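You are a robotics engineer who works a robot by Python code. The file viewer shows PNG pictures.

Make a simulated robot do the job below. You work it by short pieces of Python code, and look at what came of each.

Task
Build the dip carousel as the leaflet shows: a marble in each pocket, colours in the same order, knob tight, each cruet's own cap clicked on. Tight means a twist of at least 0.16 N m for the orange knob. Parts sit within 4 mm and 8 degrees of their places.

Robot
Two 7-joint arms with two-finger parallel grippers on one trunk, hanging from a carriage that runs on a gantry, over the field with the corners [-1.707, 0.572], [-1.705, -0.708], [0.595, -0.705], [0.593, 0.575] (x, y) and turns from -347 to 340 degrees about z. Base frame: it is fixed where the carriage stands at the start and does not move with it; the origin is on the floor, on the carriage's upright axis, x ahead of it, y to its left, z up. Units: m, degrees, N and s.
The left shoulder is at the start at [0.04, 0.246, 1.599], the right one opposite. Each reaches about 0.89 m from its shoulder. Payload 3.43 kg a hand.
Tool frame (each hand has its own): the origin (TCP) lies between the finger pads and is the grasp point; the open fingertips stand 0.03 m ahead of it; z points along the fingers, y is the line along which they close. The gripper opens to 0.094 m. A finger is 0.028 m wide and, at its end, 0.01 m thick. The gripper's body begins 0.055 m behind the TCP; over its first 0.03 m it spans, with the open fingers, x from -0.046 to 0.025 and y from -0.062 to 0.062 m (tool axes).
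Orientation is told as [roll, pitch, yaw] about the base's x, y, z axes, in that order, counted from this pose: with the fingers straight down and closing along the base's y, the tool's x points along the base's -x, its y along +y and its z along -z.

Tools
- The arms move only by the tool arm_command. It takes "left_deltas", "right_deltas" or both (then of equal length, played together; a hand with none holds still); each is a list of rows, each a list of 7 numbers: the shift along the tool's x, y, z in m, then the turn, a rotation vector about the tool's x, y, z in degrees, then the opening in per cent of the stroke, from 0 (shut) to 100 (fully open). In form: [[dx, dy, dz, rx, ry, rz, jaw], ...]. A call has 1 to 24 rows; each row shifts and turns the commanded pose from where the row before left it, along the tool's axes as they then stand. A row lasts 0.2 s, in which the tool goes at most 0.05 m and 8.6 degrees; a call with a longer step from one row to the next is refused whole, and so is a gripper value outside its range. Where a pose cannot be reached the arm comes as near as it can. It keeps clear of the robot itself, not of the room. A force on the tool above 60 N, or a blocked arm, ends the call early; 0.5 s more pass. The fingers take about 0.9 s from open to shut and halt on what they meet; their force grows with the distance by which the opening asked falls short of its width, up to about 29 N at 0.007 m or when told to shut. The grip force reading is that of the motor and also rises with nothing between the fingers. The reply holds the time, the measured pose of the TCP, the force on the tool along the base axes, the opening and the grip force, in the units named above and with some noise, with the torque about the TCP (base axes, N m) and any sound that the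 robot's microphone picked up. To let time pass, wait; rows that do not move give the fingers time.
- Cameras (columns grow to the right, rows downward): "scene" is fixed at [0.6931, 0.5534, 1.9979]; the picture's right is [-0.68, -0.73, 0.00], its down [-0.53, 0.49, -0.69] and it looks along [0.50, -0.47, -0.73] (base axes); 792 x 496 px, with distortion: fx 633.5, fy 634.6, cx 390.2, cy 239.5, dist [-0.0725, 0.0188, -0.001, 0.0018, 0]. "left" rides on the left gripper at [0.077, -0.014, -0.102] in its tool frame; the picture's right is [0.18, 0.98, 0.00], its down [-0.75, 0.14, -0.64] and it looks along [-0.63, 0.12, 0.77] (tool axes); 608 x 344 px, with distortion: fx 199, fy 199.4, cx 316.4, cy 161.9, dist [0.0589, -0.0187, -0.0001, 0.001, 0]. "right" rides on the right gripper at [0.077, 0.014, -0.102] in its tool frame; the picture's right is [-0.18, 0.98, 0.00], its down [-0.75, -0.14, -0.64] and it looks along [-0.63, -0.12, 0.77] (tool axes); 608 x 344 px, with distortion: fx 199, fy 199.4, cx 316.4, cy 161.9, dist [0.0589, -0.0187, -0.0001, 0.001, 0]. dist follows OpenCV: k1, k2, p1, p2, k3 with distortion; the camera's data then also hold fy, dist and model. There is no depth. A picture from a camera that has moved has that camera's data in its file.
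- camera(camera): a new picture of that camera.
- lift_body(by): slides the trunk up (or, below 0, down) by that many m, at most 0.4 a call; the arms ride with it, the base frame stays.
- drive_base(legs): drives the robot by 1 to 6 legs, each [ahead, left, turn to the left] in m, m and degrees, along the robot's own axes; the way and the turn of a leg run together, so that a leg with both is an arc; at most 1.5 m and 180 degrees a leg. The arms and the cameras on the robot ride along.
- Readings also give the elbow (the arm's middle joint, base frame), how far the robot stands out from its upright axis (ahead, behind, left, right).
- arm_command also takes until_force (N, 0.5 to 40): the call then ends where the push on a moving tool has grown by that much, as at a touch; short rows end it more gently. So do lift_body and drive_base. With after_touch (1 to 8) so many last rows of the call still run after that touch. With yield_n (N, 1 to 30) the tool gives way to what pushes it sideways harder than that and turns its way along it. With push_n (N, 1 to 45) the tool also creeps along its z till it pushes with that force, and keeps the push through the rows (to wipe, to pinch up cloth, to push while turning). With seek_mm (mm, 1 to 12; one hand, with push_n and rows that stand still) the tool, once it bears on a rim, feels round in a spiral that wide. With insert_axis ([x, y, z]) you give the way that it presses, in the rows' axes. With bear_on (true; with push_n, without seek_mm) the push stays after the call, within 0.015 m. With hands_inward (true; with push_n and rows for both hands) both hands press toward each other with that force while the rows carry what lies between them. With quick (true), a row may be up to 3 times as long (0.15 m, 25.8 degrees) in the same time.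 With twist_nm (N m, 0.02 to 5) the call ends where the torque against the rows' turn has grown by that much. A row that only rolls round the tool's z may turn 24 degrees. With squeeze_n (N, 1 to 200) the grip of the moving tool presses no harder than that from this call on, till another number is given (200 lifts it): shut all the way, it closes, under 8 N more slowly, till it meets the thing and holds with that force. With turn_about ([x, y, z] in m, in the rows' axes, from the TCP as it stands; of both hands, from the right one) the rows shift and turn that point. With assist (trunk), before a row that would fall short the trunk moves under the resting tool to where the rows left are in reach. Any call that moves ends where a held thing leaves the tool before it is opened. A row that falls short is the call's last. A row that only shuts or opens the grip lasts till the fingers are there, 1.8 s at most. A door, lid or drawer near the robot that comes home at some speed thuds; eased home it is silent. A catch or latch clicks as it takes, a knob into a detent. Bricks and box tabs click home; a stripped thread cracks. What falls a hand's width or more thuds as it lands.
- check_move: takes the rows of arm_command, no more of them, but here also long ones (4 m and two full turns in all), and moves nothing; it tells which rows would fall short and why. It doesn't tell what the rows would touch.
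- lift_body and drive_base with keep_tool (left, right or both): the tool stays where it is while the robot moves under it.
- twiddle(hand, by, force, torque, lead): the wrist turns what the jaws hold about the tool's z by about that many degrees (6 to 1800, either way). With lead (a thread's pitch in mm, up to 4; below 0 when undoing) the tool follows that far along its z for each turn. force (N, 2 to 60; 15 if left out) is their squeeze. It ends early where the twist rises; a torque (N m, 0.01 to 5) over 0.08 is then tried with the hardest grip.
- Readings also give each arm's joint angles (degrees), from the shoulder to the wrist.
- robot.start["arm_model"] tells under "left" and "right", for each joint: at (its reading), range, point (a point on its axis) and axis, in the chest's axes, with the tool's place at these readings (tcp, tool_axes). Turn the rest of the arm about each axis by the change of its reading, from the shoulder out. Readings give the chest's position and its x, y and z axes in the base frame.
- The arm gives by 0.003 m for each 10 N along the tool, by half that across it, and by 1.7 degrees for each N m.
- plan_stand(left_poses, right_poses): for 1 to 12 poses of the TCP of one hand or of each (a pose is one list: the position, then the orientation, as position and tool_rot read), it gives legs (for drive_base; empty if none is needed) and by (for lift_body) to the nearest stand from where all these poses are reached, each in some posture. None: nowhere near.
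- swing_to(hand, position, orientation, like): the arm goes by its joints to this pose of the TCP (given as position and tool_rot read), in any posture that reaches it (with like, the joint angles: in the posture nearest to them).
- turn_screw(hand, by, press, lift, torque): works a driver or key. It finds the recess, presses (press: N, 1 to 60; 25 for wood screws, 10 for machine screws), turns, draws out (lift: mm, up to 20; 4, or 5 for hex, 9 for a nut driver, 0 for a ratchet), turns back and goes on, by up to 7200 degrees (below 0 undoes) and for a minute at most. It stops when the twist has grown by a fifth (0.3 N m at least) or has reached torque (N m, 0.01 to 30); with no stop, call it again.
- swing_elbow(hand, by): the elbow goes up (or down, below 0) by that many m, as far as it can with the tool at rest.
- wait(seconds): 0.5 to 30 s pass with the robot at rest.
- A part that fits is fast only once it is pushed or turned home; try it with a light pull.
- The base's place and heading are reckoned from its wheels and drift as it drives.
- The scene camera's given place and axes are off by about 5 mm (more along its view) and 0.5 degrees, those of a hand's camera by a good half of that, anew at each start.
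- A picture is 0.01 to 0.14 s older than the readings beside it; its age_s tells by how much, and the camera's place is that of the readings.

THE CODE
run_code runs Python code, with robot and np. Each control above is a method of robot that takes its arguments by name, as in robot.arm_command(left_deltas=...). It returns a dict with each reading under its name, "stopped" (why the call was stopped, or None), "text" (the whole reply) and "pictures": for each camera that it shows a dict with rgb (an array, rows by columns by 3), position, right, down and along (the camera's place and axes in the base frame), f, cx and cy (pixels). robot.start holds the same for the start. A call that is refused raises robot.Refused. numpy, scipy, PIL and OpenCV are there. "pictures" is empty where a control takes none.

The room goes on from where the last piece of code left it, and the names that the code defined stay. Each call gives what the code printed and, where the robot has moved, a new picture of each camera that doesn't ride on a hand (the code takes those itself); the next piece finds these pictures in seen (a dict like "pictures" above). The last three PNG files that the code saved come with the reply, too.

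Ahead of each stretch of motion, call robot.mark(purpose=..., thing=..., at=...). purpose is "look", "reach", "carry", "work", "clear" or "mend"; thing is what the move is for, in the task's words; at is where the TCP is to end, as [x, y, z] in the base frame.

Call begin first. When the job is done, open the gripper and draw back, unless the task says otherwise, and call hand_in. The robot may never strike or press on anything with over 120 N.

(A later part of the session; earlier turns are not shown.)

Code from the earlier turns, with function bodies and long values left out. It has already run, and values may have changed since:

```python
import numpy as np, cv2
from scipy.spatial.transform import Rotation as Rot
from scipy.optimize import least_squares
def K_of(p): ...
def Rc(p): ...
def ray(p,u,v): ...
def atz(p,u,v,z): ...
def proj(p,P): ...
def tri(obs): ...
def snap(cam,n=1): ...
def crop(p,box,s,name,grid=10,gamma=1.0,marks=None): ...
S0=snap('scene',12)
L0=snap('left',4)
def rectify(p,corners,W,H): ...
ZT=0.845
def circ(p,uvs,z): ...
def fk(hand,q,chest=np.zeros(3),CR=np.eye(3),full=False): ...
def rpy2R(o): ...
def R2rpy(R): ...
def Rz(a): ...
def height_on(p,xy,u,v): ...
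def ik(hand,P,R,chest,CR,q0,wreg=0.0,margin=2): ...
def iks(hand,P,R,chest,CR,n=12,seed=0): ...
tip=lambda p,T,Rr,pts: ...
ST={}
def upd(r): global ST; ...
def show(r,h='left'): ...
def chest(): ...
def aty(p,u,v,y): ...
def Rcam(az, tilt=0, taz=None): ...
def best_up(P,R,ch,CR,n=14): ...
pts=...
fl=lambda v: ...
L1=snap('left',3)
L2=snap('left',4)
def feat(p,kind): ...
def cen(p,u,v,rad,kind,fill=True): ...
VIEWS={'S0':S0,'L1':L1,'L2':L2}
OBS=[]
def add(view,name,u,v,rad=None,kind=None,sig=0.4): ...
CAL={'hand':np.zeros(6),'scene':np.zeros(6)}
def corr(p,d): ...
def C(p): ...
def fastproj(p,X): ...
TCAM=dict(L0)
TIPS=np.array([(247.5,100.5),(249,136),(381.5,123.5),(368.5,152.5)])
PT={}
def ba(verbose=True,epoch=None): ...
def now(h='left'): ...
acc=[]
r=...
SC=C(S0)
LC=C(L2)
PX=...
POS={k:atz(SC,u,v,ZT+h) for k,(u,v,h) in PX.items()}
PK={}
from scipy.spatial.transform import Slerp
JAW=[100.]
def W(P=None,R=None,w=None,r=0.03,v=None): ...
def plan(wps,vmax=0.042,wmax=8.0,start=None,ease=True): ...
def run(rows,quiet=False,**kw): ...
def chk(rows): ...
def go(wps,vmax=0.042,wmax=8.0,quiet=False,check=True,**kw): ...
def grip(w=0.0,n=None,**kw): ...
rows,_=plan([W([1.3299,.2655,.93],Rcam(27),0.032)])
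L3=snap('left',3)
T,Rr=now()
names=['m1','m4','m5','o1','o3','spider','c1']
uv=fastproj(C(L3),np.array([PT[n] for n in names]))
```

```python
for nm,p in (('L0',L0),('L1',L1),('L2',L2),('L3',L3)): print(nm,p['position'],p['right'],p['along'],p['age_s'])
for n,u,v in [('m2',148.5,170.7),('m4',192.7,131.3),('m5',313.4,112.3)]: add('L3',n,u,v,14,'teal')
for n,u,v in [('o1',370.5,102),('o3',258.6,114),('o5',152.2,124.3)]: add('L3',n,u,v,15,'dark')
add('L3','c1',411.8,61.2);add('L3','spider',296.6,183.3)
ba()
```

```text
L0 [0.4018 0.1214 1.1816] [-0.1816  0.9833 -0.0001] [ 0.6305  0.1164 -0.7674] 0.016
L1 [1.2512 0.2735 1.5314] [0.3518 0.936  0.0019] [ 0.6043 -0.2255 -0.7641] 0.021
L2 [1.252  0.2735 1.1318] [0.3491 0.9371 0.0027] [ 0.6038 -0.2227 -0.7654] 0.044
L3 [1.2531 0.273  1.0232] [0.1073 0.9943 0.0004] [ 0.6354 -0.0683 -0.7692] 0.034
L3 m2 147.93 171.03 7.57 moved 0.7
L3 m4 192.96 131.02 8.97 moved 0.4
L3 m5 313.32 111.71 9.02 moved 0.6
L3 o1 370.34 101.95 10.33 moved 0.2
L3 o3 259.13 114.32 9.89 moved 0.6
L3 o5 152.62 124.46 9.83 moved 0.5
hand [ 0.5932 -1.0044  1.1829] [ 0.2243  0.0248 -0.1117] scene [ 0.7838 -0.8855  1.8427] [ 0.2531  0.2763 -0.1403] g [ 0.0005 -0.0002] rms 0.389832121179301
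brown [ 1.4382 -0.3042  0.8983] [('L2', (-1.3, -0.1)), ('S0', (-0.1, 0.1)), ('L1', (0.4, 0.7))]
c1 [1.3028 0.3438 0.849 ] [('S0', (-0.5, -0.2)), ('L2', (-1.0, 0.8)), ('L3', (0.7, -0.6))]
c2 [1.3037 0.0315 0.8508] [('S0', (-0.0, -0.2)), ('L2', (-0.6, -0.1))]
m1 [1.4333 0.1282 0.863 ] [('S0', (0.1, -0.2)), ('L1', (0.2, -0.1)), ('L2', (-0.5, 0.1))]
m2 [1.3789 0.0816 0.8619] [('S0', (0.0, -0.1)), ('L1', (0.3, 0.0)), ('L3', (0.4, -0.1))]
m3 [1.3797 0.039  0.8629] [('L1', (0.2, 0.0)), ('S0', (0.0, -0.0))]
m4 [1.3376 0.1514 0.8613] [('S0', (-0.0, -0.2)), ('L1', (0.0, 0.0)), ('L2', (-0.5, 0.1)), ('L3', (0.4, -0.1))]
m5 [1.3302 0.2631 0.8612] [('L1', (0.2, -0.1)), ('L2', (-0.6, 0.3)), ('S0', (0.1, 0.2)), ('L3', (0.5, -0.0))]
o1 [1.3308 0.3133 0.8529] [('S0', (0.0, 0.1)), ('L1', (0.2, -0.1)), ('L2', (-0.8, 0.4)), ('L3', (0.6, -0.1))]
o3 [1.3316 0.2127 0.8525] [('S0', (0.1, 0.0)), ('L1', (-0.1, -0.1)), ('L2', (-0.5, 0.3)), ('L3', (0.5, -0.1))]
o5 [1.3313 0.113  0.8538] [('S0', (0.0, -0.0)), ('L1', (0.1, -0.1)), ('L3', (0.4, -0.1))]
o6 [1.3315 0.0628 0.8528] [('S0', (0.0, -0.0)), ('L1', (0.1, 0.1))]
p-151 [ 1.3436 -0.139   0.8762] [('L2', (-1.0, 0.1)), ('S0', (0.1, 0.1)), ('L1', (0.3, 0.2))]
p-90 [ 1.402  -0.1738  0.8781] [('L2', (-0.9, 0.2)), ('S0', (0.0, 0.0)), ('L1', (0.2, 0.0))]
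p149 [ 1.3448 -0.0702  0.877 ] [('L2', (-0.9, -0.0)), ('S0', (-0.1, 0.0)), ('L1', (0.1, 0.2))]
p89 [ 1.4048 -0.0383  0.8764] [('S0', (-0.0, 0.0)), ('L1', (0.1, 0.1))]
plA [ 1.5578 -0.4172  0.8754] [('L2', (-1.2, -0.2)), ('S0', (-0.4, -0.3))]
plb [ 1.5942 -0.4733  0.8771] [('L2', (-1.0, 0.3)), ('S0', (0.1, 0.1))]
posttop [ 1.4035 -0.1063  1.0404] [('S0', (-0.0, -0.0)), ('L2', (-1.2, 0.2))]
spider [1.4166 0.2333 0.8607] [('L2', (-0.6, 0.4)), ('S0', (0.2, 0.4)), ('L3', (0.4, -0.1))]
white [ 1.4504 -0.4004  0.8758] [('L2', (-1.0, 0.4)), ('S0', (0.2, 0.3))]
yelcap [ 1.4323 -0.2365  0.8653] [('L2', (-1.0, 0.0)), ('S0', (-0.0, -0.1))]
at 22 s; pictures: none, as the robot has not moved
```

```python
DV={}
def ba(verbose=True):
    names=sorted({o[1] for o in OBS if sum(x[1]==o[1] for x in OBS)>1}); vs=sorted({o[0] for o in OBS if o[0][0]=='L'})
    ob=[o for o in OBS if o[1] in names]
    X0=np.array([PT[n] if n in PT else tri([(VIEWS[o[0]],o[2],o[3]) for o in ob if o[1]==n])[0] for n in names])
    grp={v:([names.index(o[1]) for o in ob if o[0]==v],np.array([o[2:4] for o in ob if o[0]==v]),np.array([o[4] for o in ob if o[0]==v])) for v in {o[0] for o in ob}}
    def f(x):
        h=x[:6];s=x[6:12];g=x[12:14];dv=x[14:14+6*len(vs)].reshape(-1,6);X=x[14+6*len(vs):].reshape(-1,3); res=[]
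        for v,(ii,uv,sg) in grp.items():
            p=corr(VIEWS[v],s) if v[0]=='S' else corr(VIEWS[v],h+dv[vs.index(v)])
            res.append(((fastproj(p,X[ii])-uv)/sg[:,None]).ravel())
        T=np.array([[.014+g[1],-.047-g[0],.03],[-.014-g[1],-.047-g[0],.03],[.014+g[1],.047+g[0],.03],[-.014-g[1],.047+g[0],.03]])
        res.append(((fastproj(corr(TCAM,h),T)-TIPS)/0.8).ravel())
        res+= [h[:3]/.002,h[3:]/np.radians(.3),s[:3]/.012,s[3:]/np.radians(1.0),g/.001,(dv[:,:3]/.0009).ravel(),(dv[:,3:]/np.radians(.13)).ravel()]
        return np.concatenate(res)
    s=least_squares(f,np.r_[CAL['hand'],CAL['scene'],0,0,np.concatenate([DV.get(v,np.zeros(6)) for v in vs]),X0.ravel()],loss='soft_l1',f_scale=1.5,x_scale=1e-3,max_nfev=25)
    CAL['hand']=s.x[:6];CAL['scene']=s.x[6:12]
    for i,v in enumerate(vs): DV[v]=s.x[14+6*i:20+6*i]
    for n,X in zip(names,s.x[14+6*len(vs):].reshape(-1,3)): PT[n]=X
    print('hand',s.x[:3]*1000,np.degrees(s.x[3:6]),'scene',s.x[6:9]*1000,np.degrees(s.x[9:12]),'g',s.x[12:14],'rms',np.sqrt(np.mean(s.fun**2)))
    if verbose:
        for n in (names if verbose is True else [x for x in verbose if x in names]): print(n,PT[n],[(o[0],tuple((fastproj(V(o[0]),PT[n])[0]-o[2:4]).round(1).tolist())) for o in ob if o[1]==n])
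def V(v): return corr(VIEWS[v],CAL['scene']) if v[0]=='S' else corr(VIEWS[v],CAL['hand']+DV.get(v,np.zeros(6)))
def toolpose(p):
    t=corr(TCAM,CAL['hand']); R=Rc(p).T@Rc(t); return p['position']-R@t['position'],R
TCAM['position']=np.array([0.077,-0.014,-0.102])
ba(['m1','m2','m3','m4','m5','o1','o3','c1','p149','p89','posttop','plA'])
for v in DV: print(v,DV[v][:3]*1000,np.degrees(DV[v][3:]))
P,Rr=toolpose(V('L3'));print(P,R2rpy(Rr))
EST=[P,Rr]
def meas(): return np.array(ST['left_position'],float),rpy2R(ST['left_tool_rot'])
def now(h='left'): return EST[0].copy(),EST[1].copy()
def blend(A,B,k): return A[0]+(B[0]-A[0])*k,Rot.from_rotvec(Rot.from_matrix(B[1]@A[1].T).as_rotvec()*k).as_matrix()@A[1]
OFF=[np.zeros(3)]
def run(rows,quiet=False,**kw):
    k=int(np.ceil(len(rows)/24)); m=int(np.ceil(len(rows)/k))
    for i in range(0,len(rows),m):
        part=rows[i:i+m]
        r=upd(robot.arm_command(left_deltas=part,**kw)); JAW[0]=part[-1][6]
        P,R=EST
        for a in part: P=P+R@np.array(a[:3]); R=R@Rot.from_rotvec(np.radians(a[3:6])).as_matrix()
        M=meas(); M=(M[0]+OFF[0],M[1]); d=np.linalg.norm(M[0]-P)
        special=r['stopped'] or any(x in kw for x in('push_n','yield_n','seek_mm','turn_about'))
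        EST[:]=M if special or d>0.005 else blend((P,R),M,0.3)
        if not quiet or r['stopped']: show(r); print('   est',EST[0],'reading-expected mm',((M[0]-P)*1000).round(1))
        if r['stopped']: break
    return r
```

```text
hand [ 1.7098 -0.6519  1.1017] [ 0.1338 -0.0318 -0.0968] scene [-0.4684 -1.4064  2.2419] [ 0.3058  0.2727 -0.1544] g [ 0.0009 -0.0001] rms 0.3502040501808438
m1 [1.4335 0.1296 0.8628] [('S0', (0.1, -0.2)), ('L1', (0.0, -0.1)), ('L2', (0.1, -0.1))]
m2 [1.3791 0.0831 0.862 ] [('S0', (-0.0, -0.1)), ('L1', (0.1, -0.0)), ('L3', (-0.0, -0.1))]
m3 [1.3801 0.0403 0.8625] [('L1', (0.0, -0.0)), ('S0', (0.0, -0.0))]
m4 [1.3377 0.1529 0.8617] [('S0', (-0.0, -0.2)), ('L1', (-0.1, 0.0)), ('L2', (0.1, -0.1)), ('L3', (-0.0, -0.0))]
m5 [1.3302 0.2644 0.8618] [('L1', (0.0, -0.0)), ('L2', (-0.0, -0.1)), ('S0', (0.1, 0.2)), ('L3', (-0.0, 0.1))]
o1 [1.3307 0.3147 0.8535] [('S0', (0.1, 0.1)), ('L1', (0.1, 0.0)), ('L2', (-0.1, -0.1)), ('L3', (0.0, 0.1))]
o3 [1.3316 0.2142 0.8531] [('S0', (0.1, 0.0)), ('L1', (-0.2, -0.1)), ('L2', (0.1, 0.1)), ('L3', (0.0, 0.0))]
c1 [1.3028 0.3451 0.8496] [('S0', (-0.5, -0.2)), ('L2', (-0.1, 0.1)), ('L3', (0.0, -0.2))]
p149 [ 1.3452 -0.069   0.8764] [('L2', (-0.0, -0.1)), ('S0', (-0.1, 0.0)), ('L1', (-0.0, 0.1))]
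p89 [ 1.4054 -0.0372  0.8755] [('S0', (-0.0, 0.0)), ('L1', (-0.1, 0.0))]
posttop [ 1.404  -0.1052  1.0397] [('S0', (-0.0, -0.0)), ('L2', (-0.0, -0.0))]
plA [ 1.5585 -0.4165  0.8738] [('L2', (-0.2, -0.4)), ('S0', (-0.3, -0.3))]
L1 [ 0.0597  0.0853 -0.0454] [ 0.0174 -0.0557  0.0886]
L2 [-0.3861 -0.0344  0.3844] [ 0.0195  0.1191 -0.0734]
L3 [ 0.3836  0.005  -0.2882] [-0.0059 -0.0417 -0.0075]
[1.3305 0.2651 0.9212] [  0.0327   0.1733 -16.5027]
at 22 s; pictures: none, as the robot has not moved
```

```python
OFF[0]=np.array([0,0,-0.001])
go([W([1.3302,.2644,.886],Rcam(163),0.030)],until_force=3)
grip(0,8)
L4=snap('left',3)
crop(L4,(220,60,420,210),7,'a.png',grid=20)
```

```text
t 24.4 stop stopped in row 1 (left hand): the force on the tool changed by as much as was asked; the commanded pose now lies on the row's line, as far along as the tool got P [1.328, 0.2647, 0.886] rot [-0.1, 0.0, -17.2] F [-0.3, -1.6, 3.2] T [0.01, 0.01, 0.01] w 0.0301 ff 0.0 q [47.8, 127.6, -136.6, 69.9, -10.0, 44.2, 120.2] chest [0.594, -0.0798, 1.2002]
  >> ["left joints allow a turn about the tool's z of: [310.0, -110.0]", "stopped in row 1 (left hand): the force on the tool changed by as much as was asked; the commanded pose now lies on the row's line, as far along as the tool got"]
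   est [1.328  0.2647 0.885 ] reading-expected mm [-2.2  0.3 -1. ]
t 26.0 stop None P [1.3285, 0.2651, 0.886] rot [-0.1, -0.1, -17.2] F [-0.6, -0.2, 5.4] T [-0.07, 0.06, 0.01] w 0.0171 ff 5.4 q [47.9, 127.7, -136.6, 70.0, -9.9, 44.0, 120.2] chest [0.5943, -0.0796, 1.2002]
  >> ["left joints allow a turn about the tool's z of: [310.0, -110.0]"]
   est [1.3281 0.2648 0.885 ] reading-expected mm [0.5 0.4 0. ]
at 26 s; pictures: scene, a.png
```

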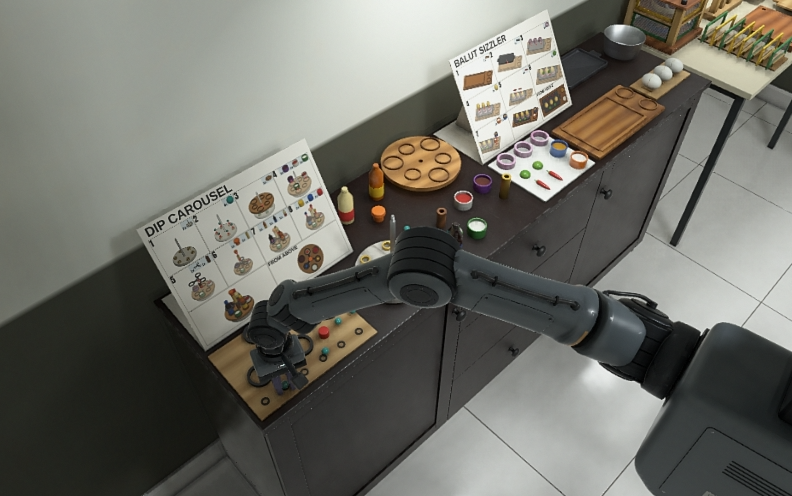

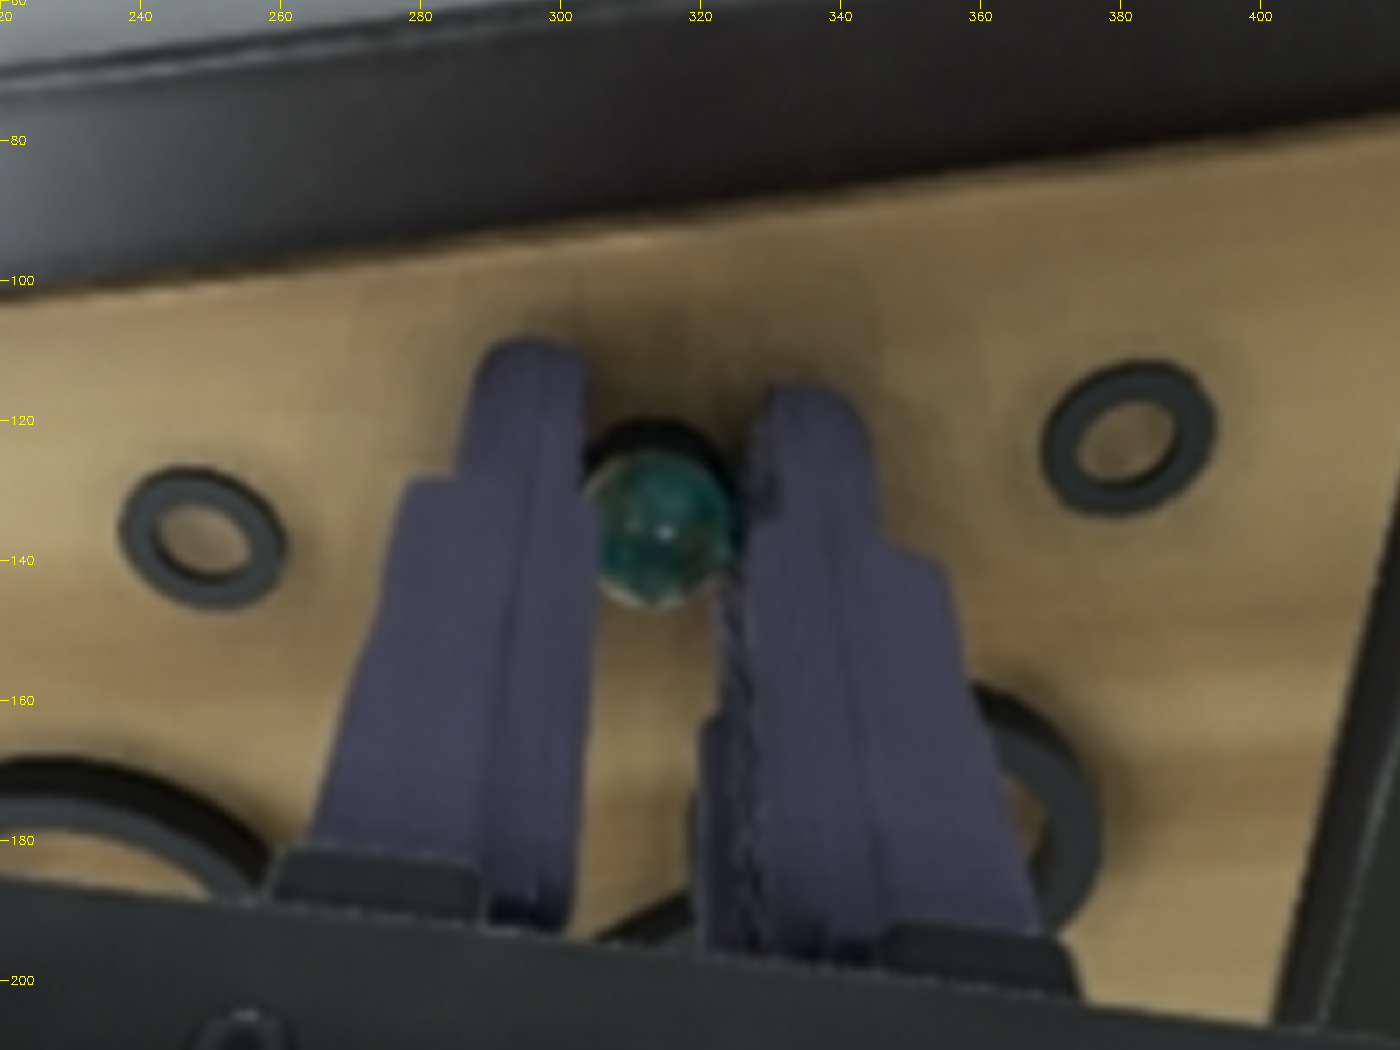

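```python
robot.mark(purpose='mend',thing='marble',at=[1.3302,0.2644,0.8895])
JAW[0]=23.
P,Rr=now()
run([[0,0,0,0,0,0,23.]],quiet=True)
go([W([1.3302,.2644,P[2]+0.0038],Rcam(163),0.0215)])
grip(0,8)
L4=snap('left',3)
crop(L4,(220,60,420,210),7,'a.png',grid=20)
```

```text
t 27.8 stop None P [1.3313, 0.2639, 0.8919] rot [0.0, -0.1, -17.2] F [-0.3, -0.3, -0.8] T [0.01, -0.01, 0.01] w 0.0221 ff 0.0 q [47.0, 127.9, -135.7, 69.9, -10.2, 44.6, 120.2] chest [0.594, -0.0798, 1.2002]
  >> ["left joints allow a turn about the tool's z of: [310.0, -100.0]"]
   est [1.3305 0.2643 0.8894] reading-expected mm [ 1.1 -0.5  2.1]
t 29.0 stop None P [1.3311, 0.2639, 0.8918] rot [-0.1, -0.1, -17.2] F [-0.3, 0.0, -0.3] T [0.01, 0.02, 0.02] w 0.0151 ff 5.4 q [47.0, 127.9, -135.7, 69.9, -10.2, 44.6, 120.2] chest [0.5939, -0.0798, 1.2002]
  >> ["left joints allow a turn about the tool's z of: [310.0, -100.0]"]
   est [1.3307 0.2641 0.8898] reading-expected mm [ 0.6 -0.4  1.4]
at 29 s; pictures: scene, a.png
```

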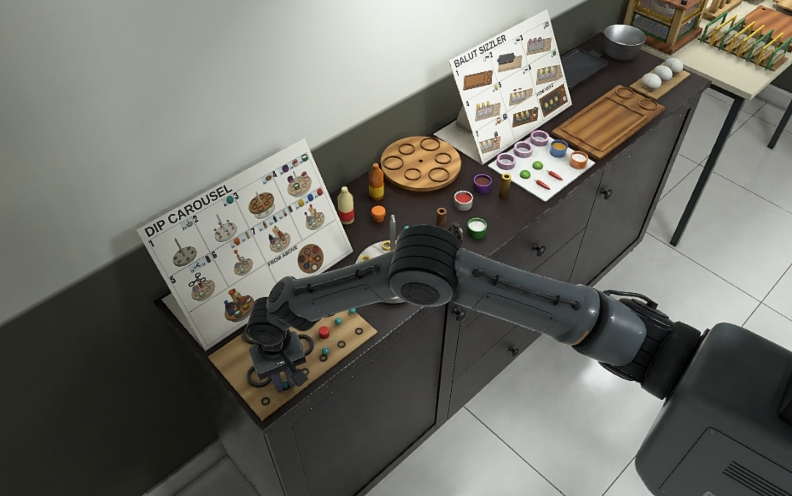

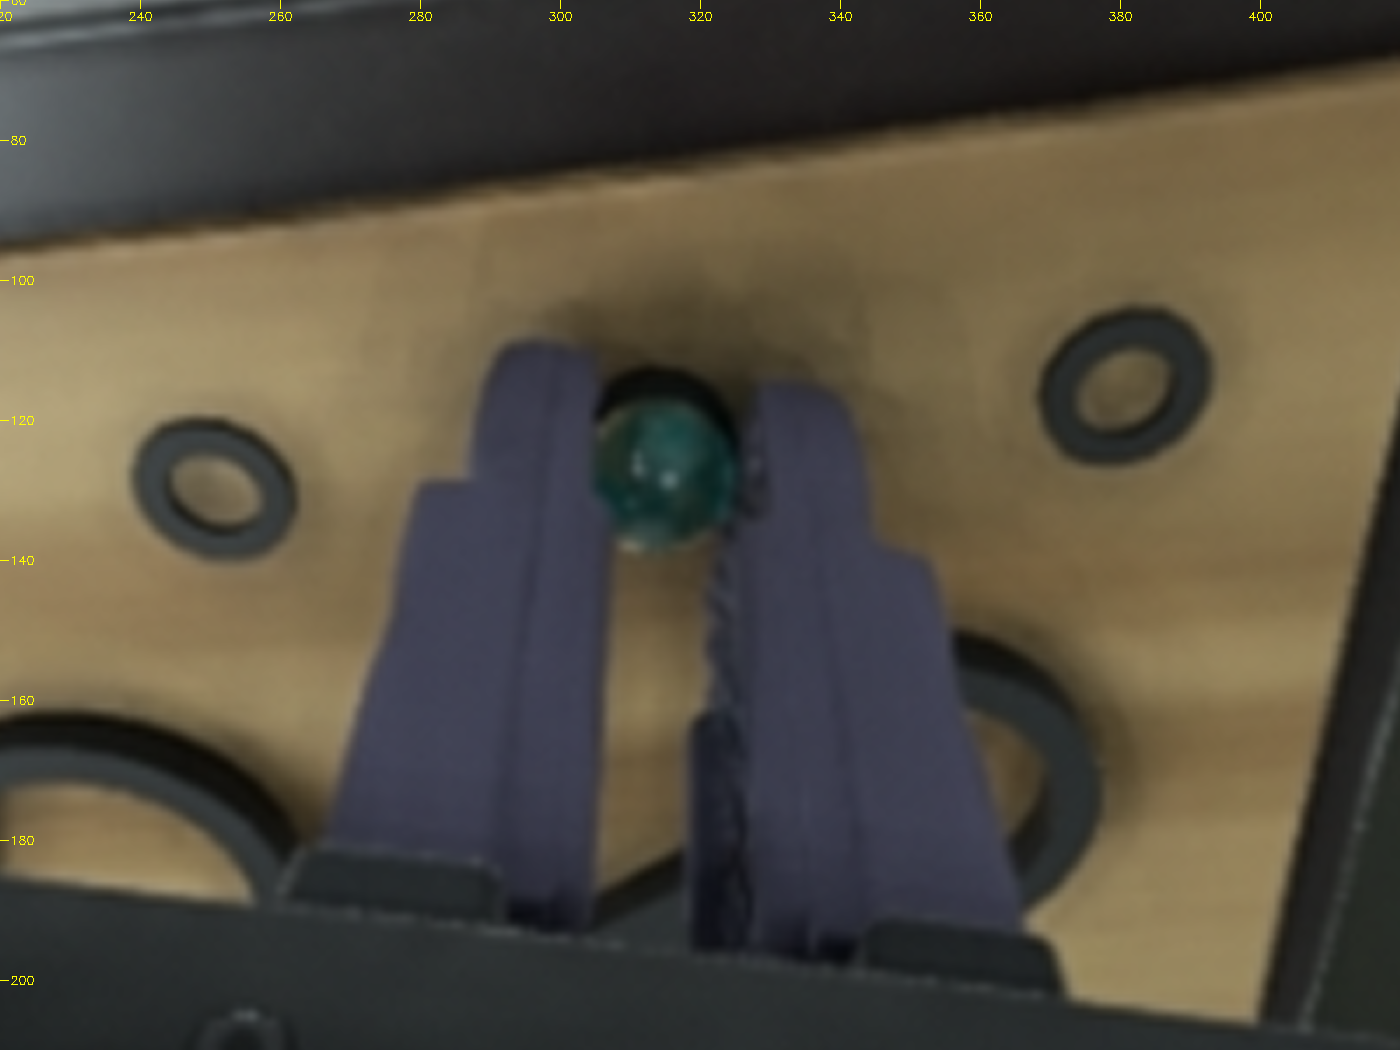

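```python
VIEWS['L4']=L4
for n,u,v in [('o1',380.5,115),('o3',250.5,130)]: add('L4',n,u,v,17,'dark')
add('L4','m5',314.8,127.7)
ba(['m5','o1','o3'])
P,Rr=toolpose(V('L4'));print(P,R2rpy(Rr),Rr.T@(PT['m5']-P), L4['position'])
tc=corr(TCAM,CAL['hand'])
mk=fastproj(tc,np.array([[x,y,z] for x in(-.014,0,.014) for y in(-.0078,.0078) for z in(.03,)]))
print(mk)
crop(L4,(280,95,360,165),16,'a.png',grid=10,marks=mk,gamma=0.6)
```

```text
L4 o1 380.55 115.14 11.89 moved 0.2
L4 o3 250.91 129.86 11.08 moved 0.4
hand [ 1.7378 -0.5986  1.1338] [ 0.1117 -0.0225 -0.088 ] scene [-0.7308 -1.7576  2.2795] [ 0.3227  0.2553 -0.1425] g [ 0.0009 -0.0001] rms 0.36046077875933696
m5 [1.3298 0.2645 0.8623] [('L1', (0.1, -0.0)), ('L2', (0.1, -0.1)), ('S0', (0.1, 0.2)), ('L3', (0.2, 0.2)), ('L4', (-0.4, -0.0))]
o1 [1.3307 0.3145 0.853 ] [('S0', (0.1, 0.2)), ('L1', (0.1, 0.1)), ('L2', (-0.1, -0.1)), ('L3', (-0.1, 0.0)), ('L4', (0.1, 0.0))]
o3 [1.3311 0.2142 0.8537] [('S0', (0.1, -0.0)), ('L1', (-0.2, -0.2)), ('L2', (-0.0, 0.0)), ('L3', (-0.1, 0.0)), ('L4', (0.2, 0.0))]
[1.3327 0.2637 0.8902] [  0.1553  -0.0404 -16.9234] [ 0.003  -0.0001  0.0279] [1.2545 0.2724 0.9921]
[[301.1954 143.2696]
 [320.4616 146.1367]
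 [303.6243 128.03  ]
 [324.0108 131.2534]
 [306.3604 110.7904]
 [328.0225 114.4427]]
at 29 s; pictures: a.png
```

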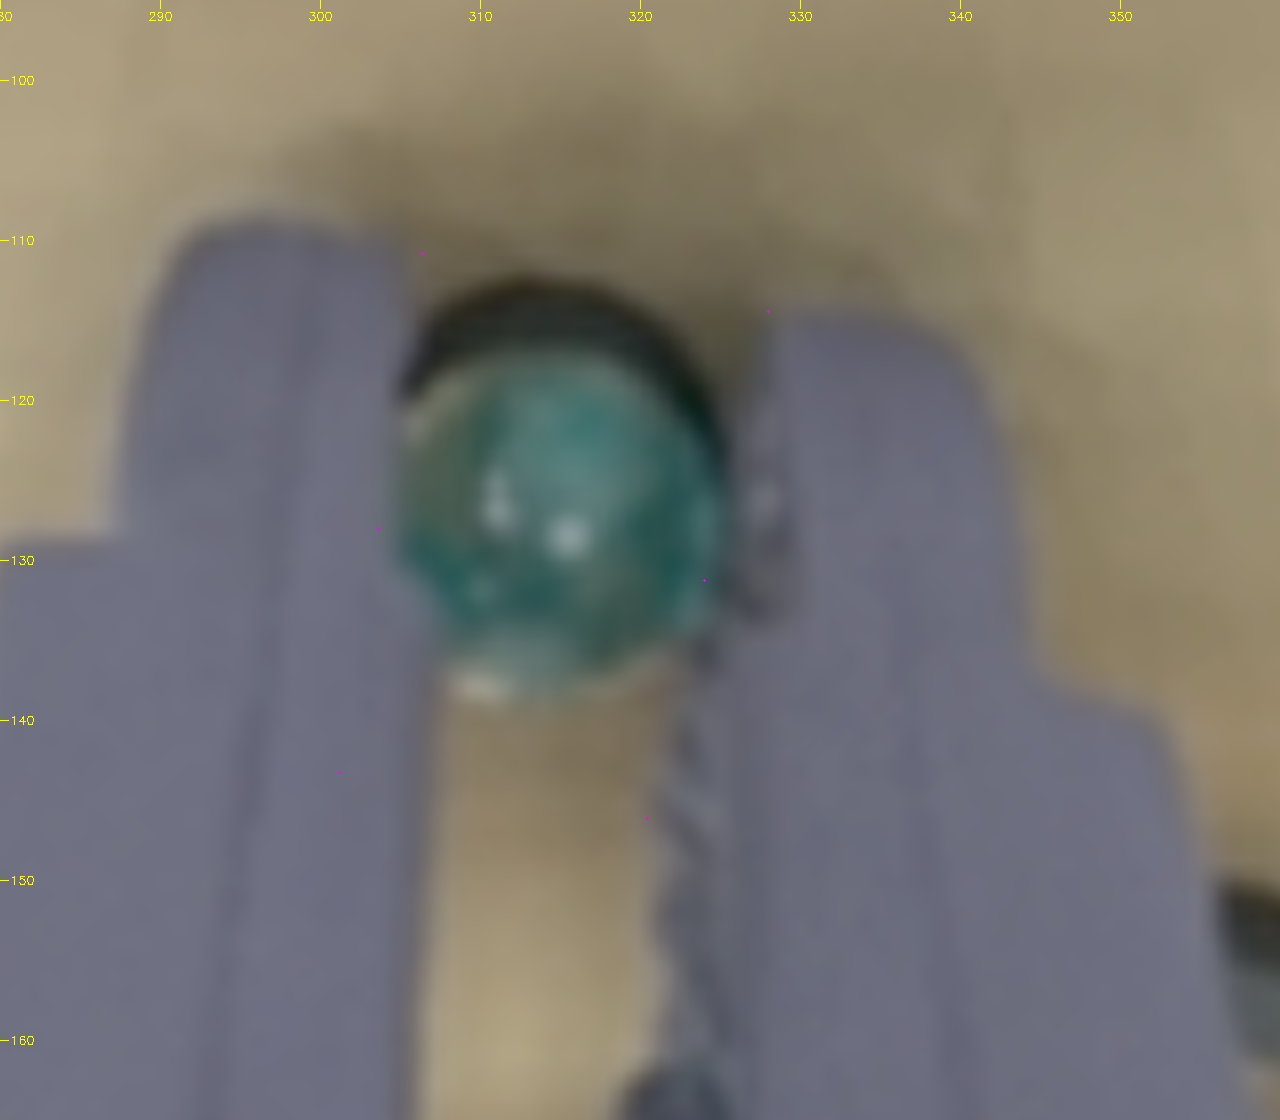

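```python
EST[:]=[P,Rr]; INH=Rr.T@(PT['m5']-P)
robot.mark(purpose='carry',thing='marble',at=[1.347,-0.070,0.91])
R1=Rcam(149); tgt=PT['p149']-R1@np.array([INH[0],0,0])
go([W([P[0],P[1],.955],v=0.03),W([tgt[0],tgt[1],.96],R1),W([tgt[0],tgt[1],.935],v=0.02)])
L5=snap('left',3);VIEWS['L5']=L5
names=['p149','p89','p-151','p-90']
uv=fastproj(C(L5),np.array([PT[n] for n in names]));print(dict(zip(names,uv.round(1).tolist())))
crop(L5,(0,0,608,344),2.5,'b.png',grid=50)
crop(L5,(170,60,460,220),5.5,'a.png',grid=20,marks=uv)
```

```text
t 31.9 stop None P [1.3438, -0.0671, 0.9365] rot [-0.5, -0.1, -31.1] F [-0.3, -1.6, -0.3] T [-0.04, 0.0, 0.0] w 0.0151 ff 5.4 q [11.1, 130.4, -78.1, 97.4, -23.6, 33.0, 134.8] chest [0.5939, -0.0796, 1.1999]
  >> ["left joints allow a turn about the tool's z of: [350.0, -50.0]"]
   est [ 1.3438 -0.0671  0.9355] reading-expected mm [-3.7  3.5  0.5]
{'p149': [313.7, 113.1], 'p89': [364.2, 153.9], 'p-151': [245.3, 134.9], 'p-90': [247.7, 185.2]}
at 32 s; pictures: scene, b.png, a.png
```

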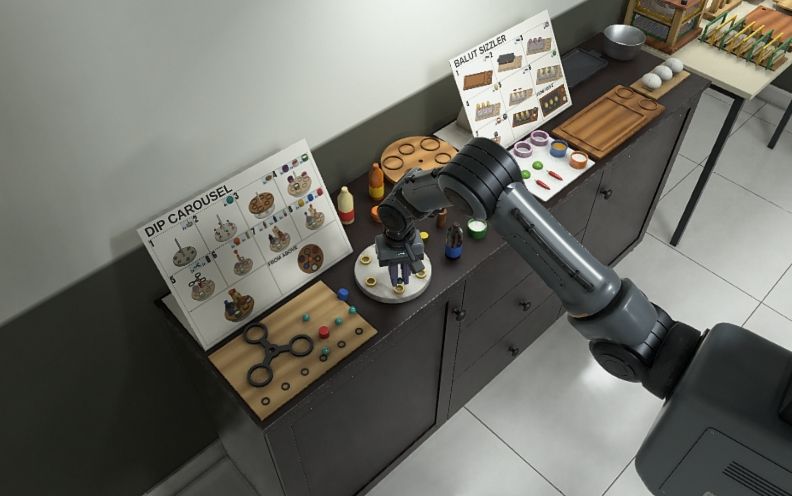

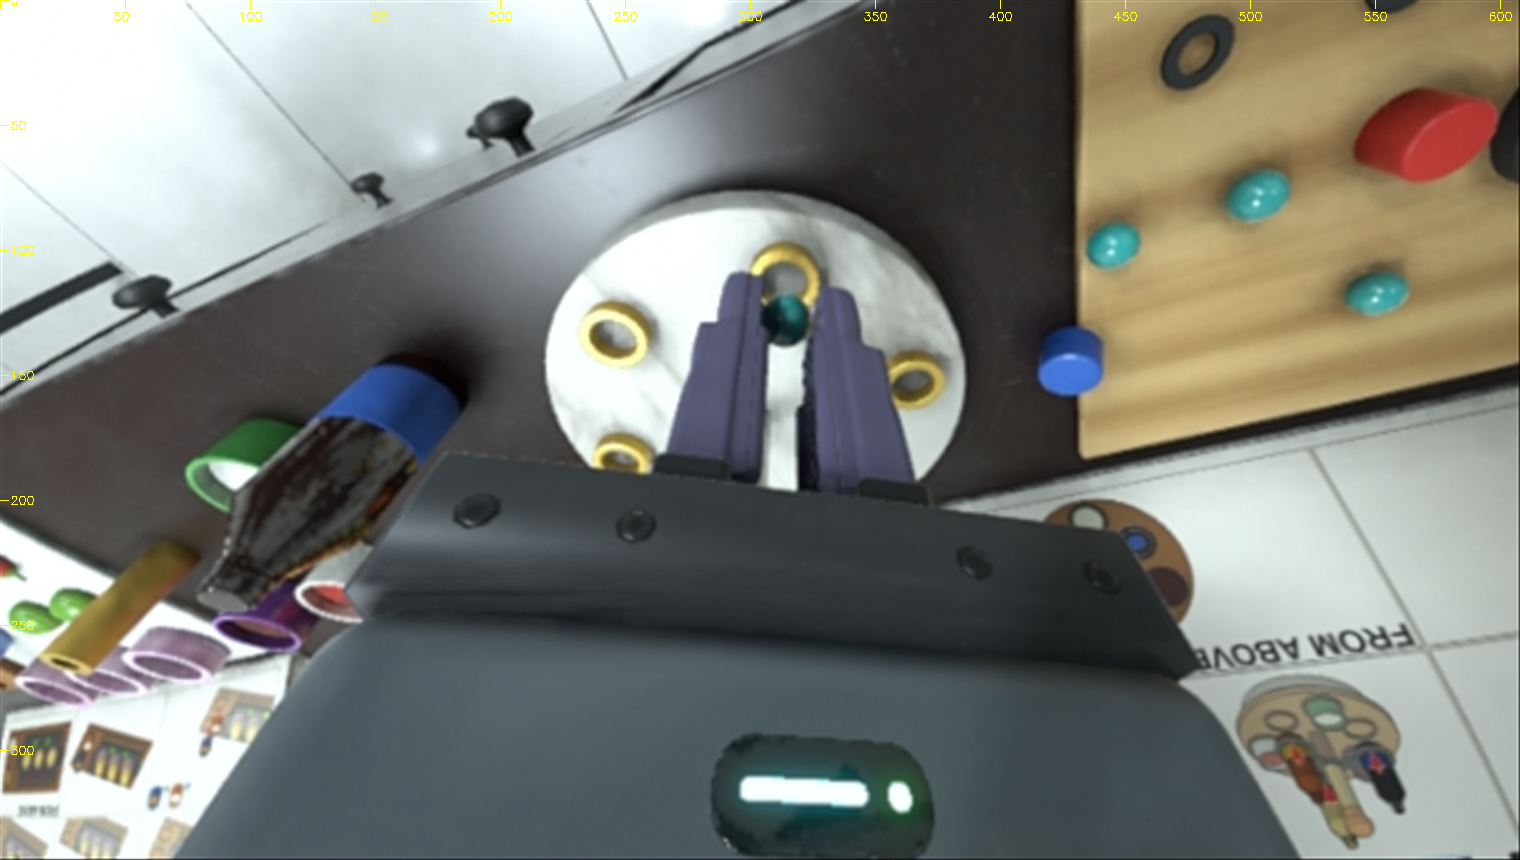

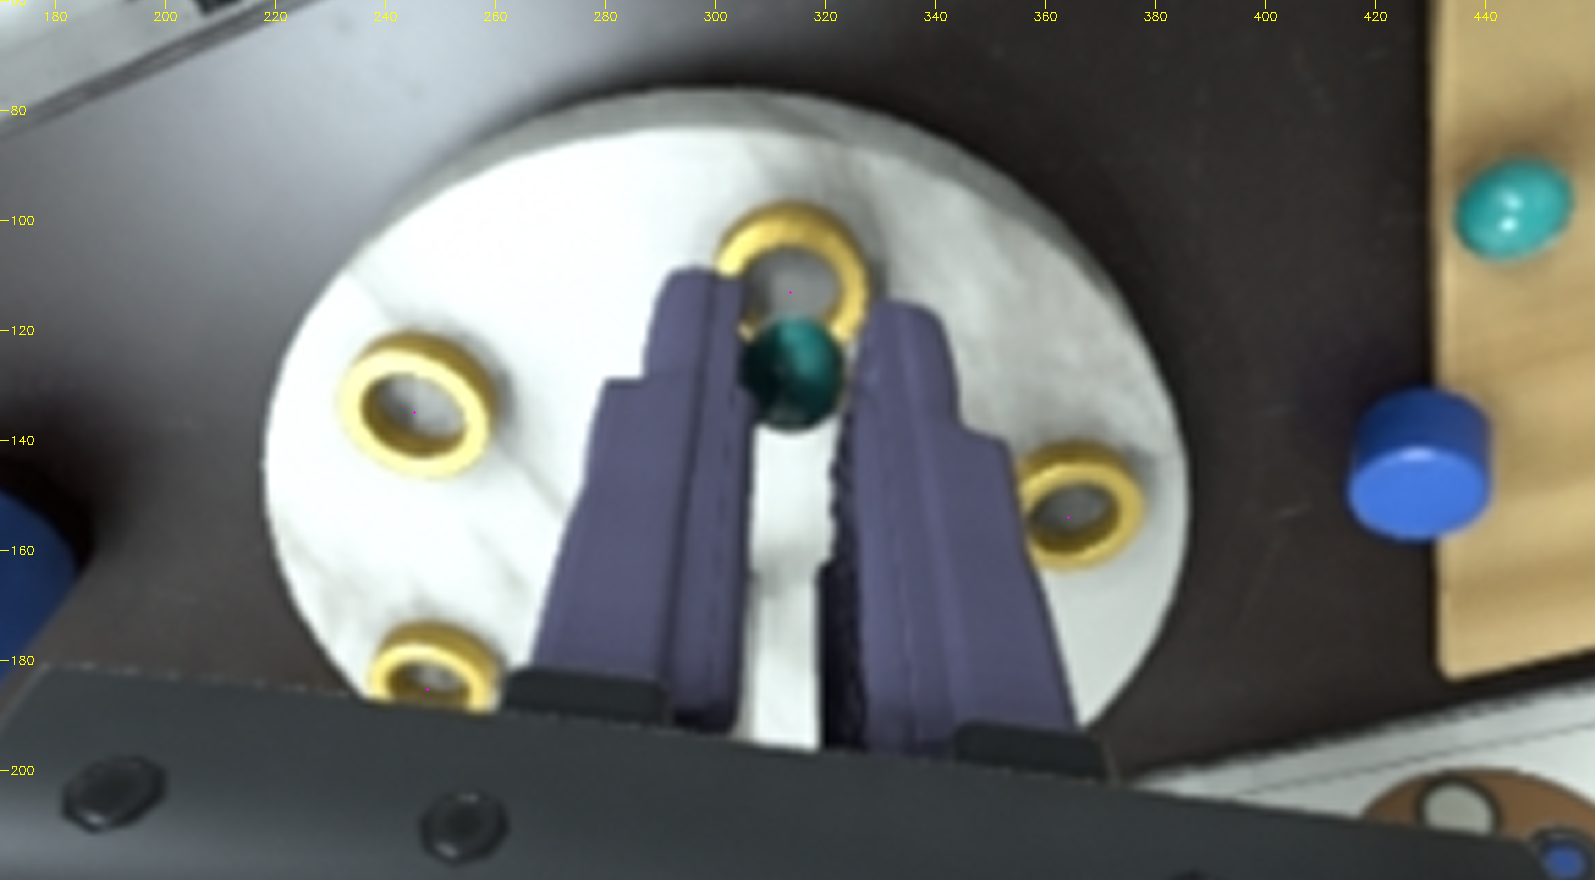

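```python
for n,u,v in [('p-151',245.4,135.3),('p89',364.6,153.5),('p149',313.9,113.0),('p-90',248.2,185.5)]: add('L5',n,u,v)
for n,u,v in [('m3',445.2,98),('m2',503.3,78),('m1',551,117.3)]: add('L5',n,u,v,17,'teal')
add('L5','o6',479,20.7,20,'dark')
add('L5','bluecap',428,149.7);add('S0','bluecap',342.6,291);add('L1','bluecap',264.8,91,sig=.8)
add('L5','brass',25.5,265.5);add('S0','brass',506,175.7)
add('L5','cr_blue',89.5,240);add('S0','cr_blue',455,223.7,sig=.8);add('L2','cr_blue',12.5,225,sig=1)
add('L5','purple',103,252);add('S0','purple',482.2,180);add('L2','purple',47.5,241.7)
ba(['p149','p89','p-151','p-90','m1','m2','m3','bluecap','brass','cr_blue','purple'])
P,Rr=toolpose(V('L5'));print(P,R2rpy(Rr),Rr.T@(PT['p149']-P))
```

```text
L5 m3 445.1 97.99 9.5 moved 0.1
L5 m2 503.09 78.14 10.87 moved 0.3
L5 m1 550.62 117.14 9.93 moved 0.4
L5 o6 478.67 20.65 14.45 moved 0.3
hand [ 1.8196 -0.6513  1.1022] [ 0.1341  0.0081 -0.1014] scene [-3.2085 -2.798   2.6522] [ 0.3677  0.1596 -0.0906] g [ 0.0009 -0.0001] rms 0.39356230053652946
p149 [ 1.3449 -0.0689  0.8768] [('L2', (-0.0, 0.0)), ('S0', (-0.1, -0.1)), ('L1', (-0.0, 0.2)), ('L5', (-0.0, -0.1))]
p89 [ 1.4048 -0.037   0.8759] [('S0', (-0.1, 0.0)), ('L1', (-0.1, 0.0)), ('L5', (-0.0, 0.0))]
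p-151 [ 1.344  -0.1378  0.8761] [('L2', (0.0, 0.3)), ('S0', (0.0, -0.1)), ('L1', (0.2, 0.2)), ('L5', (-0.0, -0.3))]
p-90 [ 1.4021 -0.172   0.8782] [('L2', (0.0, 0.3)), ('S0', (-0.1, -0.1)), ('L1', (0.0, -0.1)), ('L5', (-0.1, -0.2))]
m1 [1.4332 0.1294 0.8625] [('S0', (0.1, -0.2)), ('L1', (0.0, -0.0)), ('L2', (0.1, -0.2)), ('L5', (0.0, 0.1))]
m2 [1.3784 0.0833 0.8623] [('S0', (-0.0, -0.1)), ('L1', (0.1, -0.1)), ('L3', (-0.0, -0.1)), ('L5', (0.0, 0.1))]
m3 [1.3791 0.0407 0.8632] [('L1', (-0.0, -0.2)), ('S0', (0.0, 0.1)), ('L5', (0.0, 0.1))]
bluecap [1.4303 0.025  0.8668] [('L5', (0.0, 0.1)), ('S0', (0.0, 0.3)), ('L1', (-0.4, 0.5))]
brass [ 1.3992 -0.5016  0.9181] [('L5', (0.0, 0.1)), ('S0', (0.1, 0.1))]
cr_blue [ 1.3479 -0.2502  0.9558] [('L5', (0.0, -0.1)), ('S0', (-0.0, -0.1)), ('L2', (-0.5, 1.8))]
purple [ 1.4598 -0.4851  0.8739] [('L5', (0.0, 0.4)), ('S0', (0.2, 0.1)), ('L2', (0.1, -0.4))]
[ 1.3443 -0.0679  0.9359] [ -0.4195  -0.1807 -30.9067] [-0.0008 -0.0001  0.0591]
at 32 s; pictures: none, as the robot has not moved
```

```python
EST[:]=[P,Rr]
def place_marble(pk,az,inh):
    R1=Rcam(az); t=PT[pk]-R1@np.array([inh[0],inh[1],0])
    r=go([W([t[0],t[1],.918],R1,r=0.005),W([t[0],t[1],.9095])],until_force=2.5)
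    return r
place_marble('p149',149,INH)
p=snap('left',2); crop(p,(250,80,380,180),8,'a.png',grid=20,gamma=.8)
```

```text
t 33.4 stop None P [1.3454, -0.0718, 0.9108] rot [0.1, 0.3, -31.2] F [-0.1, -0.3, 1.1] T [0.0, 0.0, -0.01] w 0.0151 ff 5.3 q [10.4, 126.5, -77.7, 95.8, -23.9, 30.6, 135.0] chest [0.5939, -0.0797, 1.1999]
  >> ["left joints allow a turn about the tool's z of: [350.0, -50.0]"]
   est [ 1.3469 -0.0708  0.9096] reading-expected mm [-2.1 -1.4  0.3]
at 33 s; pictures: scene, a.png
```

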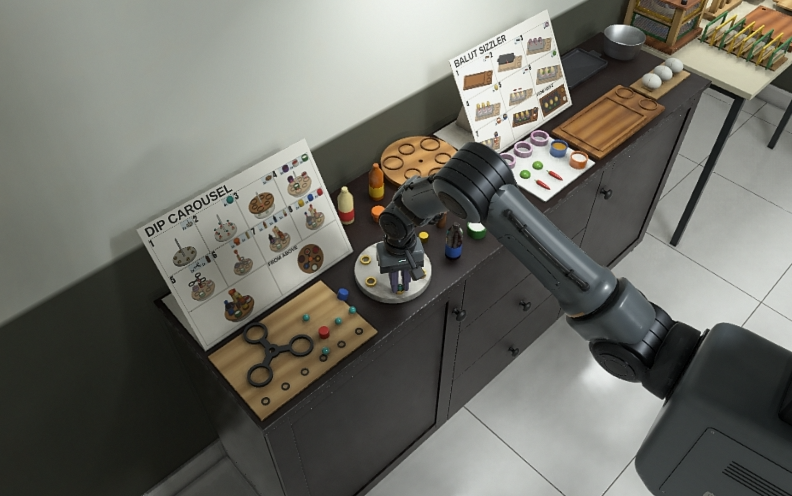

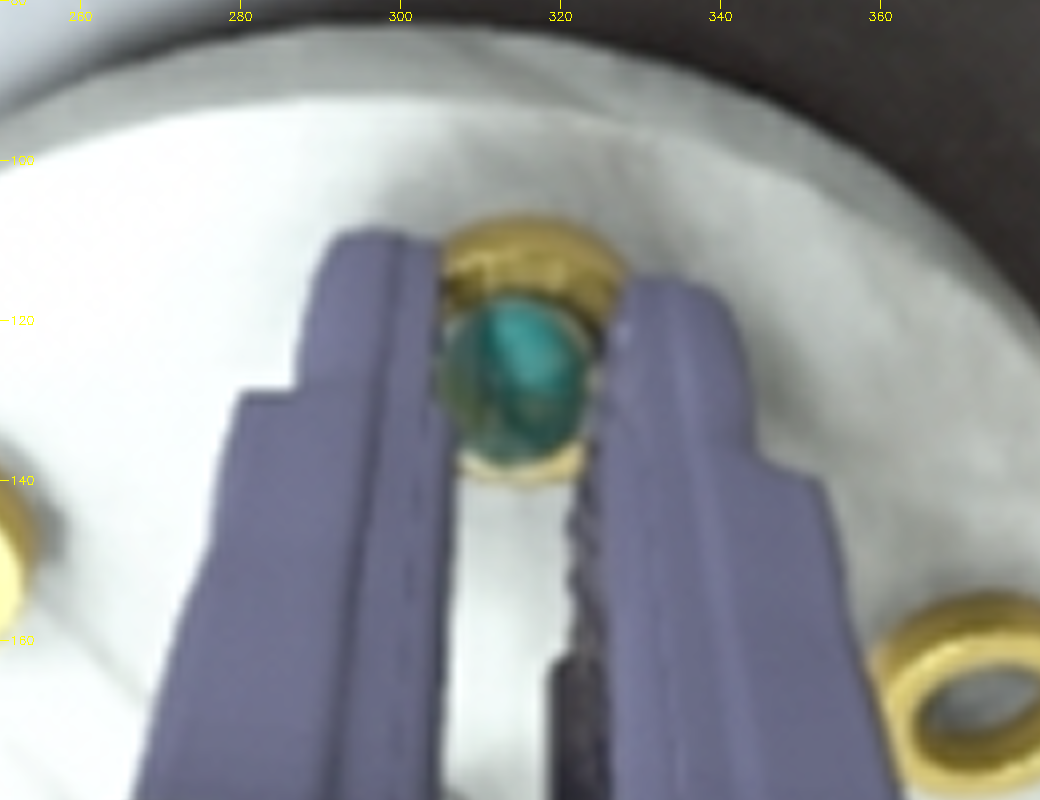

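```python
def cyl(x,y,r,z0,z1,step=0.004):
    n=max(8,int(2*np.pi*r/step)); a=np.linspace(0,2*np.pi,n,endpoint=False); zs=np.linspace(z0,z1,max(2,int((z1-z0)/step)+1))
    P=[np.c_[x+r*np.cos(a),y+r*np.sin(a),np.full(n,z)] for z in zs]
    for rr in np.arange(0,r,step*1.5):
        m=max(1,int(2*np.pi*rr/step/1.5)); b=np.linspace(0,2*np.pi,m,endpoint=False); P.append(np.c_[x+rr*np.cos(b),y+rr*np.sin(b),np.full(m,z1)])
    return np.vstack(P)
def quad(A,B,D,step=0.008):
    A,B,D=map(np.array,(A,B,D)); u=np.linspace(0,1,int(np.linalg.norm(B-A)/step)+2);v=np.linspace(0,1,int(np.linalg.norm(D-A)/step)+2)
    return (A+u[:,None,None]*(B-A)+v[None,:,None]*(D-A)).reshape(-1,3)
def cruet(x,y,z0): return np.vstack([cyl(x,y,.019,z0,z0+.08),cyl(x,y,.014,z0+.08,z0+.092),cyl(x,y,.008,z0+.09,z0+.11)])
SC=V('S0'); POS={k:atz(SC,u,v,ZT+h) for k,(u,v,h) in PX.items()}
BC=np.array([1.4037,-.1052])
OB={'post':cyl(*BC,.0058,.87,1.04),'base':cyl(*BC,.091,ZT,.869,.008),
 'leaf':quad([1.522,-.086,ZT],[1.52,.34,ZT],[1.682,-.086,1.105]),'leaf2':quad([1.523,-.561,ZT],[1.523,-.9,ZT],[1.68,-.561,1.105]),
 'leaf2foot':quad([1.523,-.561,ZT+.003],[1.523,-.9,ZT+.003],[1.72,-.561,ZT+.003]),
 'cr_blue':cruet(1.348,-.251,ZT),'cr_red':cruet(*POS['cr_red'][:2],ZT),'cr_yel':cruet(*POS['cr_yel'][:2],ZT),
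 'knob':cyl(*POS['knob'][:2],.019,ZT,.882),'brown':cyl(*PT['brown'][:2],.0125,ZT,.897),'brass':cyl(*PT['brass'][:2],.012,ZT,.92),
 'purple':cyl(*PT['purple'][:2],.026,ZT,.876),'white':cyl(*PT['white'][:2],.026,ZT,.876),'green':cyl(*POS['green'][:2],.026,ZT,.876),
 'redcap':cyl(*POS['redcap'][:2],.012,.853,.872),'bluecap':cyl(*PT['bluecap'][:2],.012,ZT,.867),'yelcap':cyl(*PT['yelcap'][:2],.012,ZT,.866),
 'platter':cyl(*POS['platter'][:2],.113,.86,.874,.008),
 'spider':np.vstack([cyl(x,y,.028,.853,.863) for x,y in[(1.381,.29),(1.385,.182),(1.477,.236)]])}
for m in('m1','m2','m3','m4'): OB[m]=cyl(*PT[m][:2],.008,.854,.87,.003)
OB['m6']=cyl(*POS['m6'][:2],.008,ZT,.862,.003)
def sdbox(X,lo,hi):
    d=np.maximum(np.array(lo)-X,X-np.array(hi)); return np.linalg.norm(np.maximum(d,0),axis=1)+np.minimum(d.max(1),0)
def sdseg(X,A,B,r):
    A,B=np.array(A),np.array(B);t=np.clip((X-A)@(B-A)/max(np.dot(B-A,B-A),1e-12),0,1); return np.linalg.norm(X-A-t[:,None]*(B-A),axis=1)-r
def hand_sd(X,w):
    Y=X.copy();Y[:,1]=np.abs(Y[:,1]);h=w/2
    rad=np.c_[np.hypot(X[:,0],X[:,1]),np.zeros(len(X)),X[:,2]]
    return {'tip':sdbox(Y,[-.014,h,.005],[.014,h+.011,.032]),'finger':sdbox(Y,[-.016,h,-.055],[.016,h+.017,.012]),'carrier':sdbox(Y,[-.022,0,-.075],[.022,h+.016,-.05]),
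     'body':sdbox(X,[-.046,-.048,-.12],[.03,.048,-.055]),'flange':sdbox(rad,[-1,-1,-.15],[.039,1,-.12]),'wrist':sdseg(X,[0,0,-.185],[0,0,-.19],.052),
     'cam':np.minimum(sdseg(X,[.083,-.015,-.11],[.083,-.015,-.111],.022),sdseg(X,[.035,0,-.135],[.08,-.014,-.115],.008))}
def clear(poses,w,skip=(),n=4):
    if not isinstance(w,(list,np.ndarray)): w=[w]*len(poses)
    out={}
    for i,((P,R),ww) in enumerate(zip(poses,w)):
        for k,X in OB.items():
            if k in skip: continue
            X=X[np.linalg.norm(X-P,axis=1)<.3]
            if not len(X): continue
            for part,d in hand_sd((X-P)@R,ww).items():
                m=d.min()
                if k not in out or m<out[k][0]: out[k]=(round(float(m),4),part,i)
    return sorted([(v[0],k,v[1],v[2]) for k,v in out.items()])[:n]
def pclear(wps,skip=(),start=None,n=4):
    rows,ps=plan(wps,0.012,4,start=start); return clear(ps,[r[6]*.00094 for r in rows],skip,n)
for az in range(60,181,15): print(az,clear([(np.r_[PT['m4'][:2],.887],Rcam(az))],.030,skip=['m4'],n=2))
```

```text
60 [(0.0036, 'redcap', 'finger', 0), (0.0072, 'spider', 'tip', 0)]
75 [(0.002, 'spider', 'tip', 0), (0.003, 'redcap', 'finger', 0)]
90 [(-0.0005, 'spider', 'tip', 0), (0.0031, 'redcap', 'finger', 0)]
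105 [(-0.0002, 'spider', 'tip', 0), (0.0085, 'redcap', 'finger', 0)]
120 [(0.0019, 'spider', 'tip', 0), (0.0145, 'redcap', 'finger', 0)]
135 [(0.0004, 'spider', 'tip', 0), (0.0188, 'redcap', 'finger', 0)]
150 [(-0.001, 'spider', 'tip', 0), (0.0198, 'redcap', 'finger', 0)]
165 [(0.0016, 'spider', 'tip', 0), (0.0152, 'redcap', 'finger', 0)]
180 [(0.0059, 'spider', 'tip', 0), (0.0096, 'redcap', 'finger', 0)]
at 33 s; pictures: none, as the robot has not moved
```

```python
for uv in [(358.3,100.7),(289.6,125.3),(339.8,160.2)]: print(atz(V('L2'),*uv,.859))
print(PT['spider'])
def release(w,**kw): return run([[0,0,0,0,0,0,w/.00094]],**kw)
robot.mark(purpose='clear',thing='marble',at=fl(now()[0]+[0,0,.04]))
release(0.026)
P,Rr=now()
robot.mark(purpose='reach',thing='marble',at=[1.433,0.129,0.887])
wps=[W([P[0],P[1],.955],w=.03,r=.025),W([1.36,0.0,.965],Rcam(135),.032),W([1.433,.129,.96],Rcam(95),.032),W([1.433,.129,.925],Rcam(89),v=.02)]
print(pclear(wps,skip=['base']))
go(wps)
L6=snap('left',3);VIEWS['L6']=L6
names=['m1','m2','m3','m4','bluecap','o5','o6','p89','p149']
uv=fastproj(C(L6),np.array([PT[n] for n in names]));print(dict(zip(names,uv.round(1).tolist())))
crop(L6,(0,0,608,344),2.5,'b.png',grid=50,marks=uv)
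```

```text
[1.383  0.2895 0.859 ]
[1.3839 0.1819 0.859 ]
[1.4785 0.2347 0.859 ]
[1.4162 0.2346 0.8611]
t 34.1 stop None P [1.346, -0.0723, 0.9097] rot [0.1, 0.3, -31.5] F [-0.8, -0.4, 0.0] T [0.01, 0.01, 0.04] w 0.026 ff 0.0 q [10.3, 126.6, -77.5, 96.1, -23.9, 30.4, 134.8] chest [0.5939, -0.0798, 1.1999]
  >> ["left joints allow a turn about the tool's z of: [350.0, -50.0]"]
   est [ 1.3466 -0.0713  0.9093] reading-expected mm [-0.9 -1.5 -0.9]
[(0.0144, 'post', 'body', 0), (0.0243, 'm1', 'tip', 23), (0.0287, 'redcap', 'tip', 23), (0.034, 'spider', 'tip', 23)]
t 36.8 stop None P [1.436, 0.1274, 0.9269] rot [0.1, 0.3, -91.2] F [0.1, -0.3, 0.0] T [0.01, 0.01, -0.03] w 0.0312 ff 0.1 q [19.3, 116.0, -114.6, 61.7, 4.5, 52.5, 72.9] chest [0.5939, -0.0798, 1.1999]
  >> ["left joints allow a turn about the tool's z of: [300.0, -170.0]"]
   est [1.4339 0.1285 0.9253] reading-expected mm [ 3.  -1.6  0.9]
{'m1': [308.9, 107.2], 'm2': [247.6, 142.0], 'm3': [250.1, 173.6], 'm4': [184.0, 55.8], 'bluecap': [294.1, 190.2], 'o5': [192.3, 100.3], 'o6': [203.7, 145.7], 'p89': [270.0, 224.6], 'p149': [225.4, 234.8]}
at 37 s; pictures: scene, b.png
```

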